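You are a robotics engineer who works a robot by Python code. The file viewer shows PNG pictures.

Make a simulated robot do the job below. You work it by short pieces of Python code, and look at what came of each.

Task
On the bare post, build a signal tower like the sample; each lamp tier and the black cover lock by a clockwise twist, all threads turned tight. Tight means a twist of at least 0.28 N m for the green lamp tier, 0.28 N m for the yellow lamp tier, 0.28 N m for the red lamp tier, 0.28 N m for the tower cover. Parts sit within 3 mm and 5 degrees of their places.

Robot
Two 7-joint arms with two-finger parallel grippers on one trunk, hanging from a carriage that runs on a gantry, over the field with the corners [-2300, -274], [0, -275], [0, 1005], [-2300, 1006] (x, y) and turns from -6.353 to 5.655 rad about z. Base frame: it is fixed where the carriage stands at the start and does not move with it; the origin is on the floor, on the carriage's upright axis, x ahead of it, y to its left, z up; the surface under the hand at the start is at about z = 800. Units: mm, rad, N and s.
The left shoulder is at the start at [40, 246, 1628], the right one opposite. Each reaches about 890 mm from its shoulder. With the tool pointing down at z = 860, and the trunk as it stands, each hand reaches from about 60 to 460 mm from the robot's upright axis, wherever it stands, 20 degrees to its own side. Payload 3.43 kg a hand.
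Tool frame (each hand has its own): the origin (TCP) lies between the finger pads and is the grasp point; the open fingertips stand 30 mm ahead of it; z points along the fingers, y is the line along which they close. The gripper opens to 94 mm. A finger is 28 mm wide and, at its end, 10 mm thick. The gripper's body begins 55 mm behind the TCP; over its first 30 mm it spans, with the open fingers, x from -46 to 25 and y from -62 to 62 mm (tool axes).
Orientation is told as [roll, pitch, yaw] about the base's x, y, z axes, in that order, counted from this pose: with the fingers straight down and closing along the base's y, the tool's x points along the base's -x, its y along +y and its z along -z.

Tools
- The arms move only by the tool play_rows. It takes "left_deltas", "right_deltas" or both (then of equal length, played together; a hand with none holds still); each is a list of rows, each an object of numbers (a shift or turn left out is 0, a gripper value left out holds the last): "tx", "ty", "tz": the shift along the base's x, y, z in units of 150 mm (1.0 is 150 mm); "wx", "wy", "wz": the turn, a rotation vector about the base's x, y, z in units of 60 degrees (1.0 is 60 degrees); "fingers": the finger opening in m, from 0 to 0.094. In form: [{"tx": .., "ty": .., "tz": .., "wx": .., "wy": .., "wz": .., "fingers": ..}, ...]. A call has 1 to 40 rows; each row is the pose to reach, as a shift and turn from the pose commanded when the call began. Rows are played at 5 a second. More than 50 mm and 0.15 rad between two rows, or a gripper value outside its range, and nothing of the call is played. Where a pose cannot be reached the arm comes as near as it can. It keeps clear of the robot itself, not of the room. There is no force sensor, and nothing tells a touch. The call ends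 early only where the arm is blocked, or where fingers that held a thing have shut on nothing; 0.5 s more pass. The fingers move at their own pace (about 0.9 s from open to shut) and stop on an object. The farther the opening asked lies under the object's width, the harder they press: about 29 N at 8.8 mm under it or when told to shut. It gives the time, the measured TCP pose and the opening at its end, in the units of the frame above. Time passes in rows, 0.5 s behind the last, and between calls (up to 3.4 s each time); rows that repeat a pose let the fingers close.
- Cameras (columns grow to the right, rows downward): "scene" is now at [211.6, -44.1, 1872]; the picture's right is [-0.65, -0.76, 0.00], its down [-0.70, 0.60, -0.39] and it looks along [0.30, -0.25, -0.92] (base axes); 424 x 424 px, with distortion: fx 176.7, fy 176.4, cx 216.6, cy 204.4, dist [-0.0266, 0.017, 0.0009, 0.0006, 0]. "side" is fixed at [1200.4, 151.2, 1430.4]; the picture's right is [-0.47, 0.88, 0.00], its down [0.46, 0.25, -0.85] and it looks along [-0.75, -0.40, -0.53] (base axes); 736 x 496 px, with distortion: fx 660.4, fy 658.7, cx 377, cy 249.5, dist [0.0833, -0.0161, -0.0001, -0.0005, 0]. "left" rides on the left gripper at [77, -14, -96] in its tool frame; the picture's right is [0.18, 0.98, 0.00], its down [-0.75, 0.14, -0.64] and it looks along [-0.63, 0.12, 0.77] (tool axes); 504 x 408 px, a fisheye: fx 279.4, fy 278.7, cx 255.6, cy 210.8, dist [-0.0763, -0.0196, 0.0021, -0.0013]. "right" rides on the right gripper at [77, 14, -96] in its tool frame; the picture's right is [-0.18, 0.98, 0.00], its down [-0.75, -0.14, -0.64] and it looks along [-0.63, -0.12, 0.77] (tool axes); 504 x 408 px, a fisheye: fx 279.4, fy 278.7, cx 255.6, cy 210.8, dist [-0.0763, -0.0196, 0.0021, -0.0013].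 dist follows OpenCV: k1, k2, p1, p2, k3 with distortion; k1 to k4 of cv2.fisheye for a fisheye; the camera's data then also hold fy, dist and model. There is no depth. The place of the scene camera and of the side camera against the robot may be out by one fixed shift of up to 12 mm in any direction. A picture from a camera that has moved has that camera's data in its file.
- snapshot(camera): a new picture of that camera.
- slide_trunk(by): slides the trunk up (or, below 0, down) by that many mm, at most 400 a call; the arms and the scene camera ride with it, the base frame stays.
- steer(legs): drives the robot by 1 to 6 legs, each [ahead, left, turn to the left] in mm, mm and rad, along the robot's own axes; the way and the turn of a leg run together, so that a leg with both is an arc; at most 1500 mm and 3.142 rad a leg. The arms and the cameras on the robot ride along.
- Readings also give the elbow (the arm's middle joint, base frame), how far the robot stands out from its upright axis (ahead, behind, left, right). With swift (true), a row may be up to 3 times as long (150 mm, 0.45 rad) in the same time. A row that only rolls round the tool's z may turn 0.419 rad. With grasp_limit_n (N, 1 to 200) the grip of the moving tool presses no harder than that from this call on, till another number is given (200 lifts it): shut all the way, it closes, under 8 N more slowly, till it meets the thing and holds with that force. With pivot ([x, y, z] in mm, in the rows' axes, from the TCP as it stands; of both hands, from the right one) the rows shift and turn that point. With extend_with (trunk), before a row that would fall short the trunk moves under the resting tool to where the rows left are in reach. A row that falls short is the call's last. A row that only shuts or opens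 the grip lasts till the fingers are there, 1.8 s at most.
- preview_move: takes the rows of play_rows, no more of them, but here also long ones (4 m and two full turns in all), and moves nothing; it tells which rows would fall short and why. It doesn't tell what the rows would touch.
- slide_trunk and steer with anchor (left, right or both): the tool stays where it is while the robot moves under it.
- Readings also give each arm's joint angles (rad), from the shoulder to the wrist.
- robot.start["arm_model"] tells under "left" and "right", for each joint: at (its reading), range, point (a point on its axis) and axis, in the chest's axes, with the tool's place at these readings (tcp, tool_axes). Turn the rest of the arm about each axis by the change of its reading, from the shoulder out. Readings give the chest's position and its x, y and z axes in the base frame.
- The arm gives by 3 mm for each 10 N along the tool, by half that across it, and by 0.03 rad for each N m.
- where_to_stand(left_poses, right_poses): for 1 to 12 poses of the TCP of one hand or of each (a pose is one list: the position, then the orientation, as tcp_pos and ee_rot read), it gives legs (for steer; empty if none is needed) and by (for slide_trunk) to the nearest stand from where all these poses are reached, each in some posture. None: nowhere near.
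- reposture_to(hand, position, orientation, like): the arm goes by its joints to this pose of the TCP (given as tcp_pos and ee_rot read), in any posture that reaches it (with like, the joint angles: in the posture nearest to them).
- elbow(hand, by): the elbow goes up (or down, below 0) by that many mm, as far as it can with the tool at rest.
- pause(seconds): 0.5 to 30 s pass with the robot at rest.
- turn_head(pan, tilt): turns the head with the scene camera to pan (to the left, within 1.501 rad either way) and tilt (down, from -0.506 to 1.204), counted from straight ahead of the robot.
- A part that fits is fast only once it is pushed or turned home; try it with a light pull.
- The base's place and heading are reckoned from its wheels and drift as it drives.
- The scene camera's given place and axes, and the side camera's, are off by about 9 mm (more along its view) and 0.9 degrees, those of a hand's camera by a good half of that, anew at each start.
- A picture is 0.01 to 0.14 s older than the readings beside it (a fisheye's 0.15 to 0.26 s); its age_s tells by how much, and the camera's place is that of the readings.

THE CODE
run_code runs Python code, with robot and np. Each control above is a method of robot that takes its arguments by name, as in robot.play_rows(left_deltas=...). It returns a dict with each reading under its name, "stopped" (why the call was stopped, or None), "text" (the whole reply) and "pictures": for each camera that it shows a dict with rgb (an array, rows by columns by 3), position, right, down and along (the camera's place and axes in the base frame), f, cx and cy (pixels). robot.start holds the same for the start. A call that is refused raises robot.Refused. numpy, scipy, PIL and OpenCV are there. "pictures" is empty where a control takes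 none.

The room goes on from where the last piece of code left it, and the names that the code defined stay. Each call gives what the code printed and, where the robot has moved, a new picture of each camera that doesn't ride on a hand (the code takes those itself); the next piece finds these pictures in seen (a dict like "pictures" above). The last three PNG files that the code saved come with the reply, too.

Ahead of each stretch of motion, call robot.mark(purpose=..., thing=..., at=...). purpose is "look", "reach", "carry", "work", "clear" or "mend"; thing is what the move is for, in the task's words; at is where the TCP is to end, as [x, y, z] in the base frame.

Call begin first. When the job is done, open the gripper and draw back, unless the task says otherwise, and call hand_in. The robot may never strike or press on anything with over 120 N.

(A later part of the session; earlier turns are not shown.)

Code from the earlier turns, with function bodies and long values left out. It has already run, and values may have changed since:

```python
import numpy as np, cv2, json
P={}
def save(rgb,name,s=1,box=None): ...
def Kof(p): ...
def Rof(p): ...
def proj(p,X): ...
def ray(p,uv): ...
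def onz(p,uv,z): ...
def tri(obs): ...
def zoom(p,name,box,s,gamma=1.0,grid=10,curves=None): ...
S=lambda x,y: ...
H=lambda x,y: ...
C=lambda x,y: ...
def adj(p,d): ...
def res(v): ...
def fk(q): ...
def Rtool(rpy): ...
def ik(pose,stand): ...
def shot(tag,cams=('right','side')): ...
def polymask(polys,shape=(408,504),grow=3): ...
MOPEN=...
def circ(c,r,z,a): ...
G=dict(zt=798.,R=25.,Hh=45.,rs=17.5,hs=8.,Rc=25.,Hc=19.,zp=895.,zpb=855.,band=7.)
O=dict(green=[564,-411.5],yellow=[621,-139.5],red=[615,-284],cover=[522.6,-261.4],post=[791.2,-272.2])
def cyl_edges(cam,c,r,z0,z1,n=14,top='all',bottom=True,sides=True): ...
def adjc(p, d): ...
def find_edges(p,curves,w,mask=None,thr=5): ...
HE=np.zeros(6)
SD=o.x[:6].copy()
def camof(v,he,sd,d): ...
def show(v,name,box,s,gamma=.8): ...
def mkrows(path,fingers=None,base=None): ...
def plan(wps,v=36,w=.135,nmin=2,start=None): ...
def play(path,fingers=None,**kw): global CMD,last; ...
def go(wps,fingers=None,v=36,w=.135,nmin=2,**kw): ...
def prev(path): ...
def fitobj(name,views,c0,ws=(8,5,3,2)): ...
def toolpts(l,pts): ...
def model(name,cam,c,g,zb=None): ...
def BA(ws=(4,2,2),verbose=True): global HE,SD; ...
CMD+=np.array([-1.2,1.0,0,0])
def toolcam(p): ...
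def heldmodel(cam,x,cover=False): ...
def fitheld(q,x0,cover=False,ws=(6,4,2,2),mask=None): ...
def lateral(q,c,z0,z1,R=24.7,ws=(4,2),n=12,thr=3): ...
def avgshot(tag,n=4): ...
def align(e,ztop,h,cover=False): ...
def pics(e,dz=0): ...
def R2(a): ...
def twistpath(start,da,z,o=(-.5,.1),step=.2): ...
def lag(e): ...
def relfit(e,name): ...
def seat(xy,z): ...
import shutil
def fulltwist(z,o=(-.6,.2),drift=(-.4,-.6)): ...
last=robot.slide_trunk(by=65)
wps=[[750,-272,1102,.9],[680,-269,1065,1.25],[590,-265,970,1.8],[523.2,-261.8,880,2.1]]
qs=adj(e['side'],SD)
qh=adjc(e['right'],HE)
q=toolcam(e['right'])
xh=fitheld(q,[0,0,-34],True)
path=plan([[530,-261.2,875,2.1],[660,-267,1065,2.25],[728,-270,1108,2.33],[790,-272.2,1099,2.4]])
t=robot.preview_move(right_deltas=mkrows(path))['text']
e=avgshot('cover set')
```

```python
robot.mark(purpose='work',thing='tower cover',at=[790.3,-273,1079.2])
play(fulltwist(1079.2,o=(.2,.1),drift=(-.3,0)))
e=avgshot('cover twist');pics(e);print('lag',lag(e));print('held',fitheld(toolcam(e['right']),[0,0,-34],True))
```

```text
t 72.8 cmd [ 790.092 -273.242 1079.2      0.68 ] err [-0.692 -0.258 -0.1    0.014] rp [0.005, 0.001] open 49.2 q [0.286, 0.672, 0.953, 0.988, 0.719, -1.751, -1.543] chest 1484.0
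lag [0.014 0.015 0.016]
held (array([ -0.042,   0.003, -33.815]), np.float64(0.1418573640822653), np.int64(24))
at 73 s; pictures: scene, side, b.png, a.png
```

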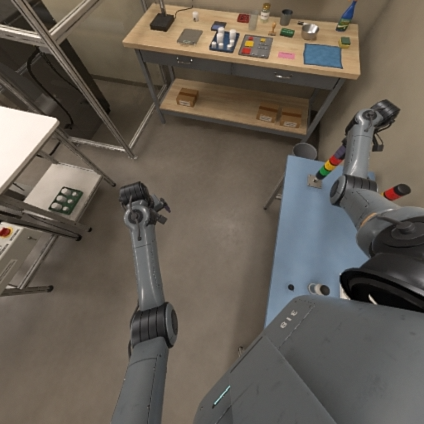

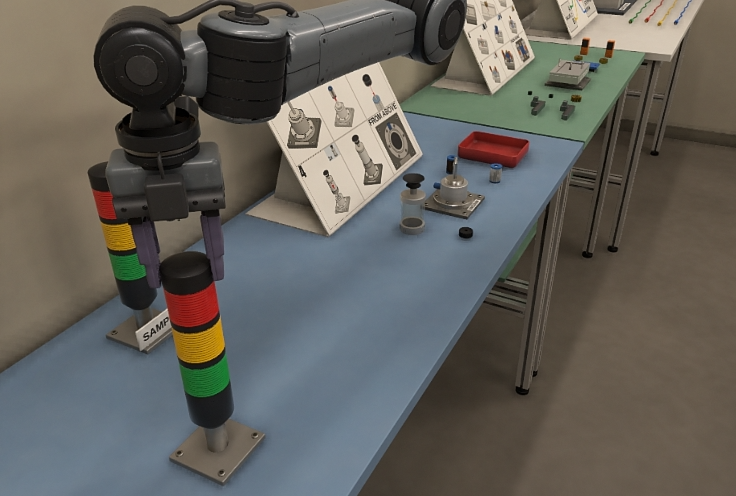

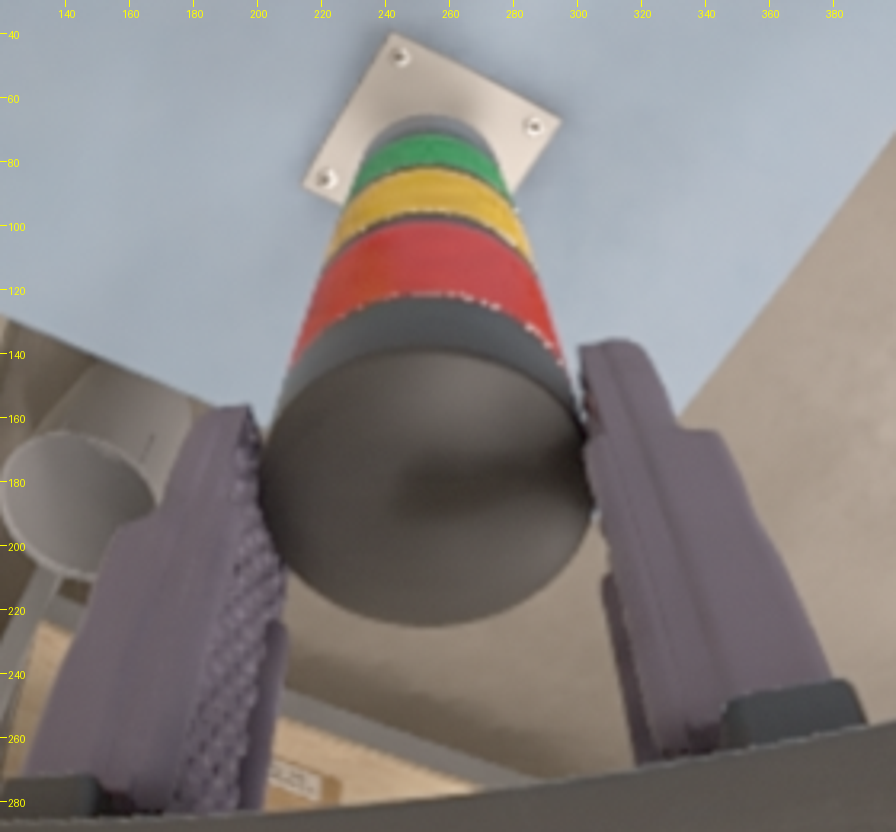

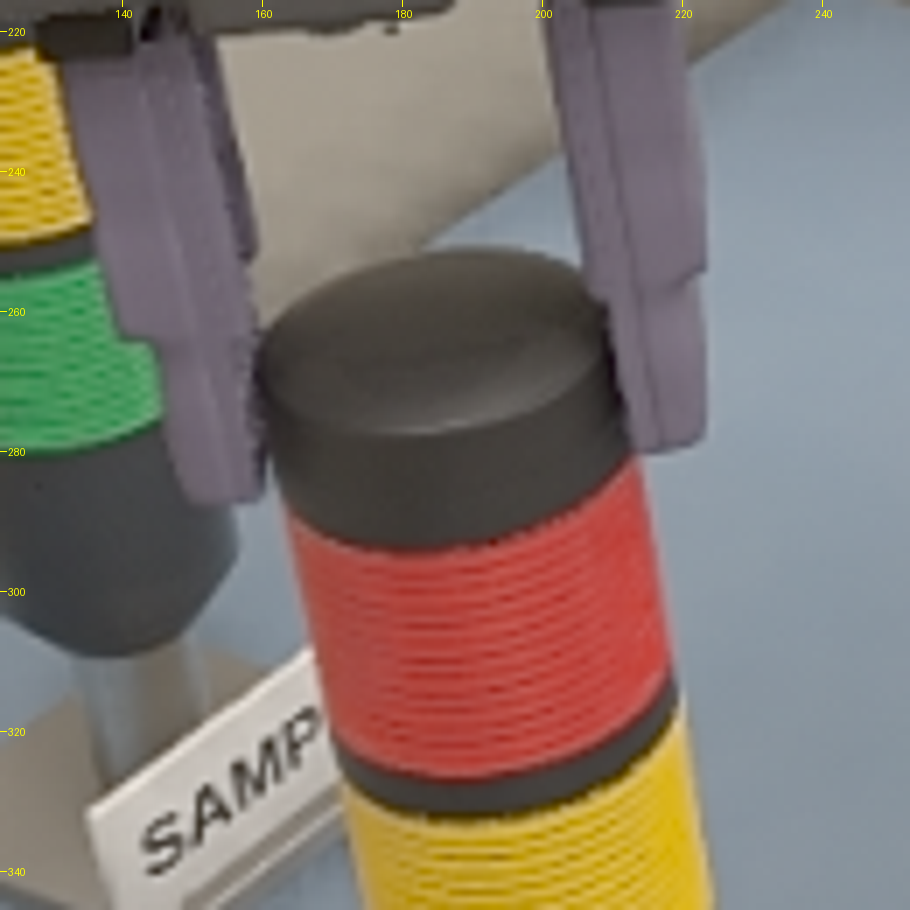

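```python
play(twistpath(CMD,-.1,1079.2,o=(.2,.1),step=.05),0,grasp_limit_n=25)
e=avgshot('cover twist2');print('lag',lag(e));z0=last['right_tcp_pos'][2];pics(e);shutil.copy('a.png','c.png')
assert lag(e).mean()>.013
play(np.array([CMD+[0,0,3.7,.004]]))
e=avgshot('cover pull');pics(e);print('lag',lag(e));print('held',fitheld(toolcam(e['right']),[0,0,-34],True))
```

```text
t 73.5 cmd [ 790.072 -273.232 1079.2      0.58 ] err [-0.972 -0.468 -0.3    0.015] rp [0.008, -0.004] open 49.2 q [0.291, 0.674, 0.953, 0.983, 0.759, -1.747, -1.484] chest 1484.1
lag [0.015 0.014 0.016]
t 73.9 cmd [ 790.072 -273.232 1082.9      0.584] err [-1.172 -0.568 -3.9    0.007] rp [0.007, -0.006] open 49.3 q [0.291, 0.674, 0.953, 0.983, 0.761, -1.749, -1.48] chest 1483.9
lag [0.007 0.005 0.006]
held (array([ -0.15 ,   0.083, -33.362]), np.float64(0.12819730136661006), np.int64(25))
at 74 s; pictures: scene, side, c.png, b.png, a.png
```

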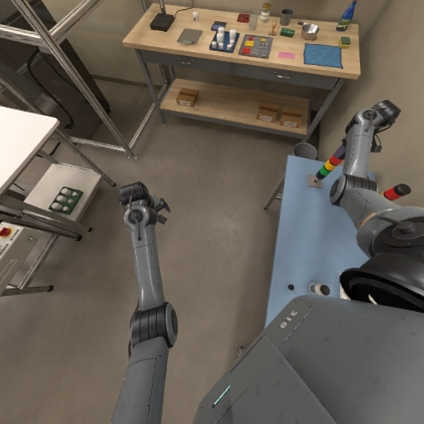

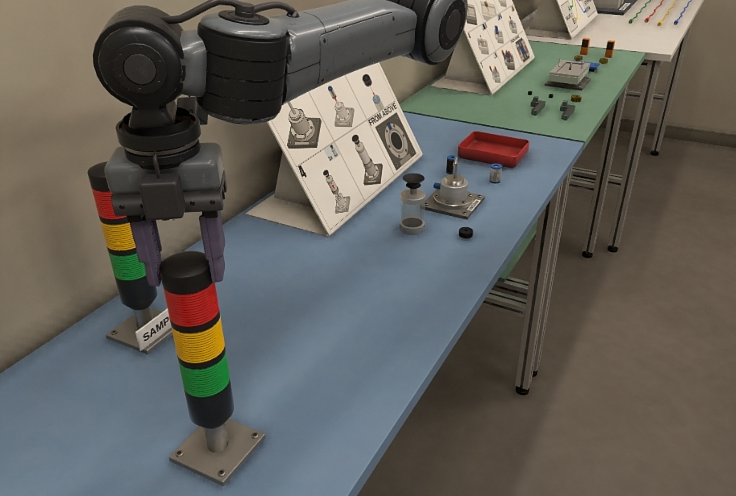

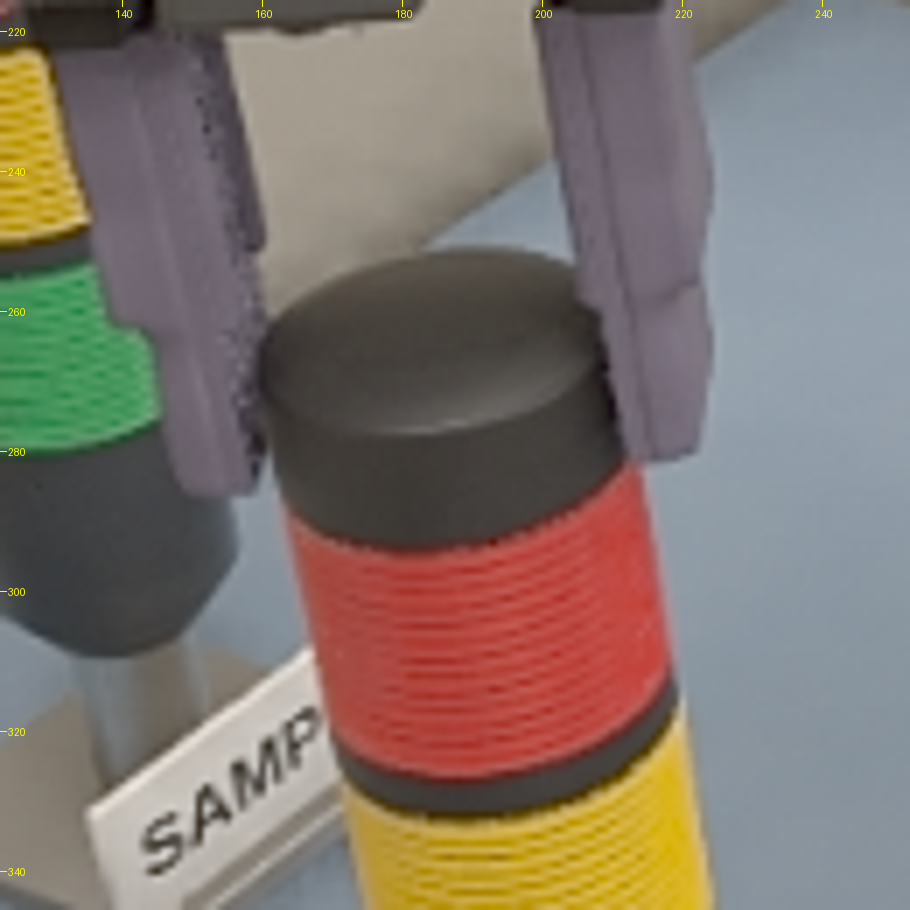

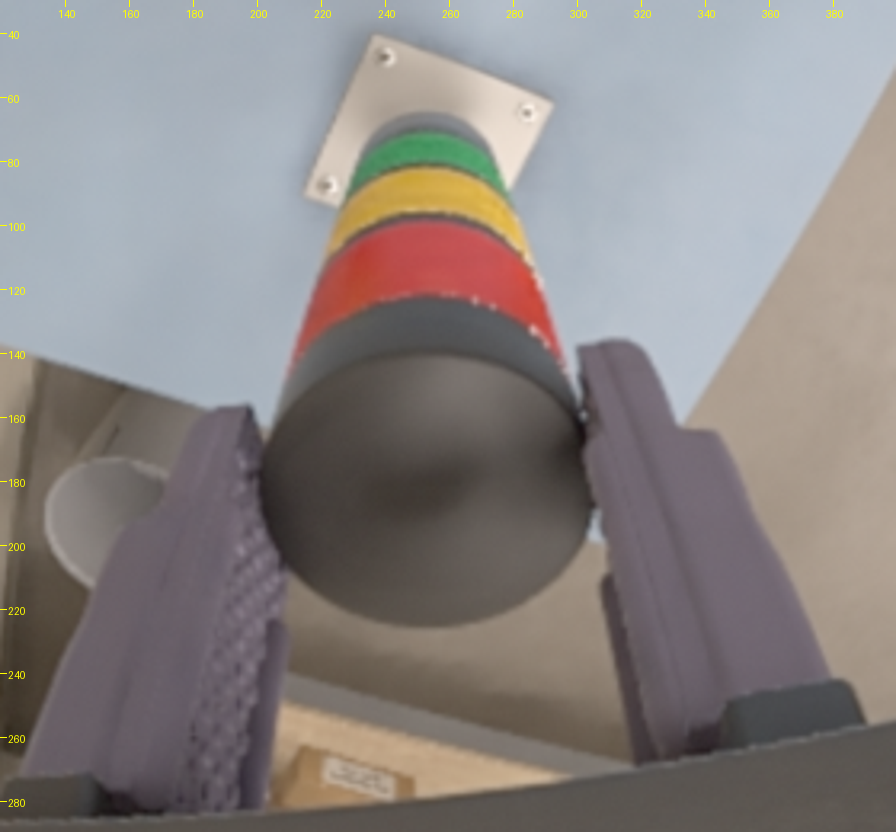

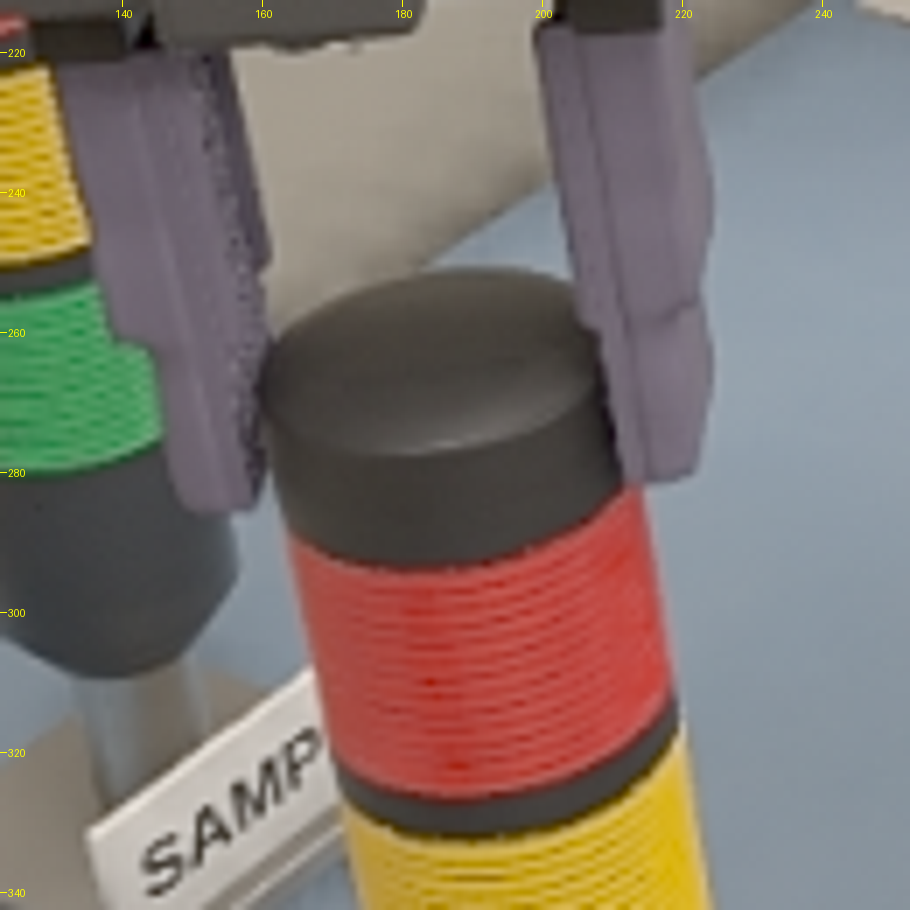

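```python
path=plan([[789,-270,1118,.584],[770,-215,1133,.584],[745,-130,1130,.584]])
t=robot.preview_move(right_deltas=mkrows(path))['text'];print(t);assert t.startswith('every row')
robot.mark(purpose='clear',thing='tower cover',at=[745,-130,1130])
play(np.array([CMD]),.094,grasp_limit_n=200)
print('unloaded lag',lag(shot('released')))
play(path)
e=avgshot('final');qs=adj(e['side'],SD)
for n,z0,z1 in[('post',866,897),('green',909,945),('yellow',957,993),('red',1005,1042),('cover',1048,1062)]:print(n,lateral(qs,O['post'],z0,z1)[:2])
zoom(qs,'a.png',(70,145,290,490),3,.8,0)
d=np.abs(e['side']['rgb']-np.asarray(P['side']['rgb'],float)).max(2)
save(np.clip(d*4,0,255),'b.png',1.4)
save(e['right']['rgb'],'c.png',2)
```

```text
right hand would fall short: row 7 (row 7: the arm would meet the robot's body; short by 6.0 mm and 0.0 rad; another posture of the arm reaches the last pose; with extend_with the robot looks for a place from which the rows are in reach)
Traceback (most recent call last):
  File "code35", line 3, in <module>
    t=robot.preview_move(right_deltas=mkrows(path))['text'];print(t);assert t.startswith('every row')
                                                                            ~~~~~~~~~~~~^^^^^^^^^^^^^
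AssertionError
at 74 s; pictures: scene, side
```

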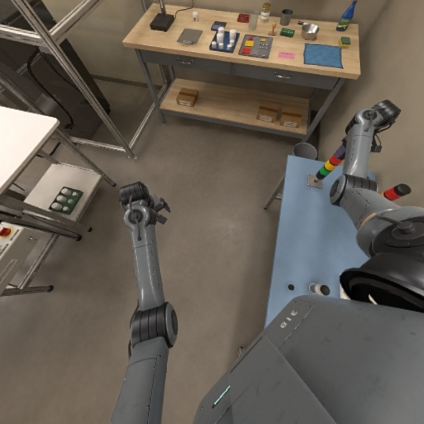

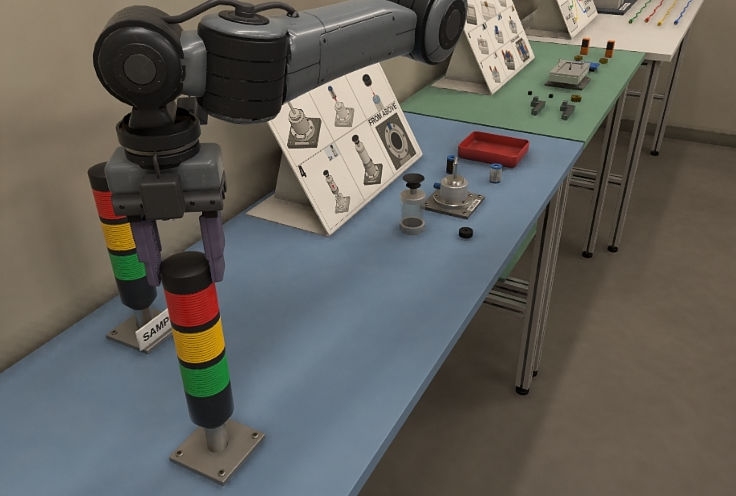

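```python
robot.mark(purpose='clear',thing='tower cover',at=[790,-273,1218])
play(np.array([CMD]),.094)
print('unloaded lag',lag(shot('released')))
last=robot.slide_trunk(by=135);print(last['text']);CMD[2]+=135
e=avgshot('final');qs=adj(e['side'],SD)
for n,z0,z1 in[('post',866,897),('green',909,945),('yellow',957,993),('red',1005,1042),('cover',1048,1062)]:print(n,lateral(qs,O['post'],z0,z1)[:2])
zoom(qs,'a.png',(70,145,290,490),3,.8,0)
d=np.abs(e['side']['rgb']-np.asarray(P['side']['rgb'],float)).max(2)
save(np.clip(d*4,0,255),'b.png',1.4)
save(e['right']['rgb'],'c.png',2)
```

```text
t 74.9 cmd [ 790.072 -273.232 1082.9      0.584] err [-0.572 -1.468 -1.9   -0.001] rp [0.002, -0.006] open 93.9 q [0.288, 0.677, 0.948, 0.986, 0.764, -1.754, -1.473] chest 1484.1
unloaded lag [-0.001  0.    -0.001]
time_s: 77.1
left_tcp_pos: [296.4, 449.1, 1182.7]
left_ee_rot: [-0.001, 0.001, 0.96]
left_opening: 94.1
left_joint angles: [0.497, -0.204, -0.428, 1.206, 0.209, -1.745, 0.265]
left_elbow: [-13.3, 267.5, 1341.0]
right_tcp_pos: [790.9, -273.5, 1216.1]
right_ee_rot: [0.002, -0.006, 0.583]
right_opening: 93.9
right_joint angles: [0.29, 0.677, 0.944, 0.986, 0.766, -1.756, -1.475]
right_elbow: [457.3, -177.4, 1387.1]
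trunk travel left (down, up): [-771.0, 10.0]
robot x, y, heading: [-6.5, -11.1, 0.964]
stands out: [597.0, 94.0, 314.0, 867.0]
chest position: [-6.3, -10.3, 1618.3]
chest axes: [[0.5727, 0.8198, 0.0], [-0.8198, 0.5727, 0.0], [0.0, 0.0, 1.0]]
head pan, tilt: [-0.707, 1.169]
post (np.float64(-0.025113548778571762), np.float64(24.67651714339976))
green (np.float64(-0.04858046307269787), np.float64(24.7174271536086))
yellow (np.float64(0.03914459369359768), np.float64(24.8679257952867))
red (np.float64(-0.03812885324101269), np.float64(24.59711623220857))
cover (np.float64(0.05564906390574012), np.float64(24.74516002733133))
at 77 s; pictures: scene, side, a.png, b.png, c.png
```

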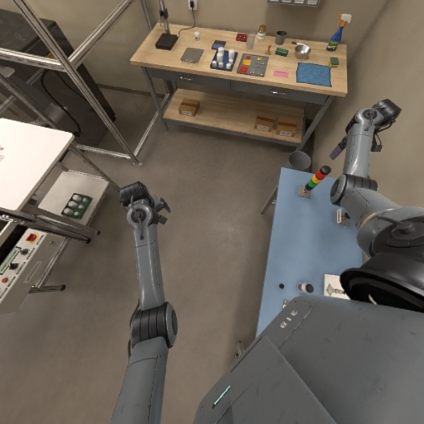

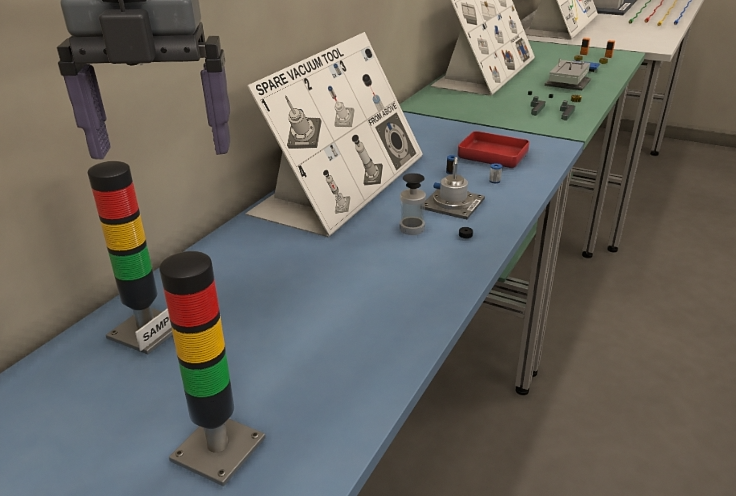

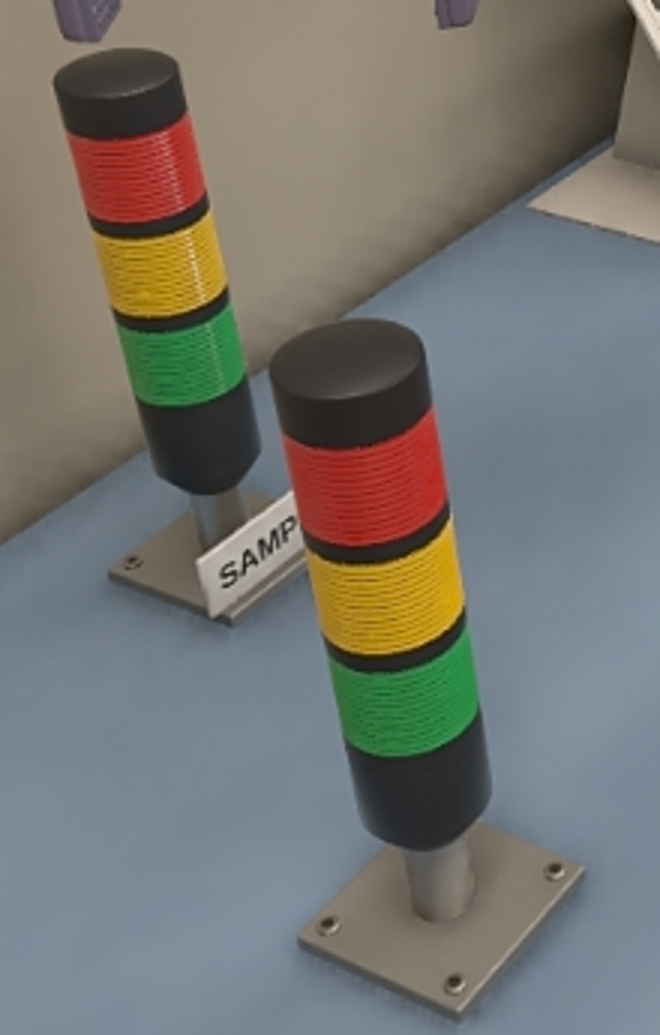

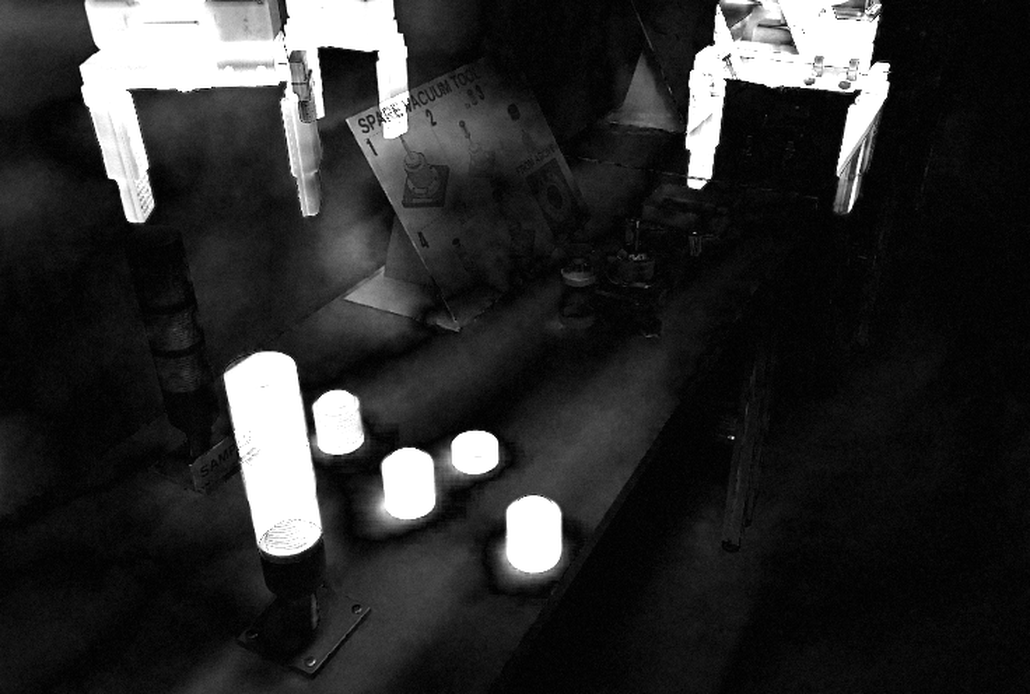

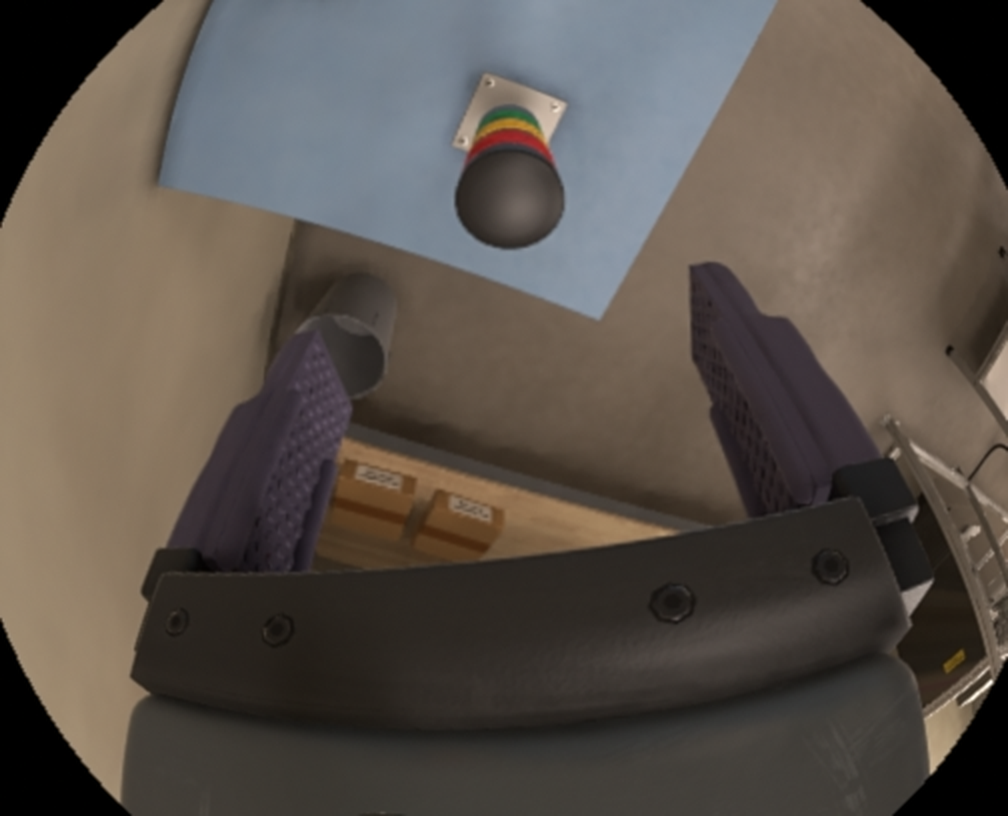

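Request:
hand_in()

```text
Handed in.
```

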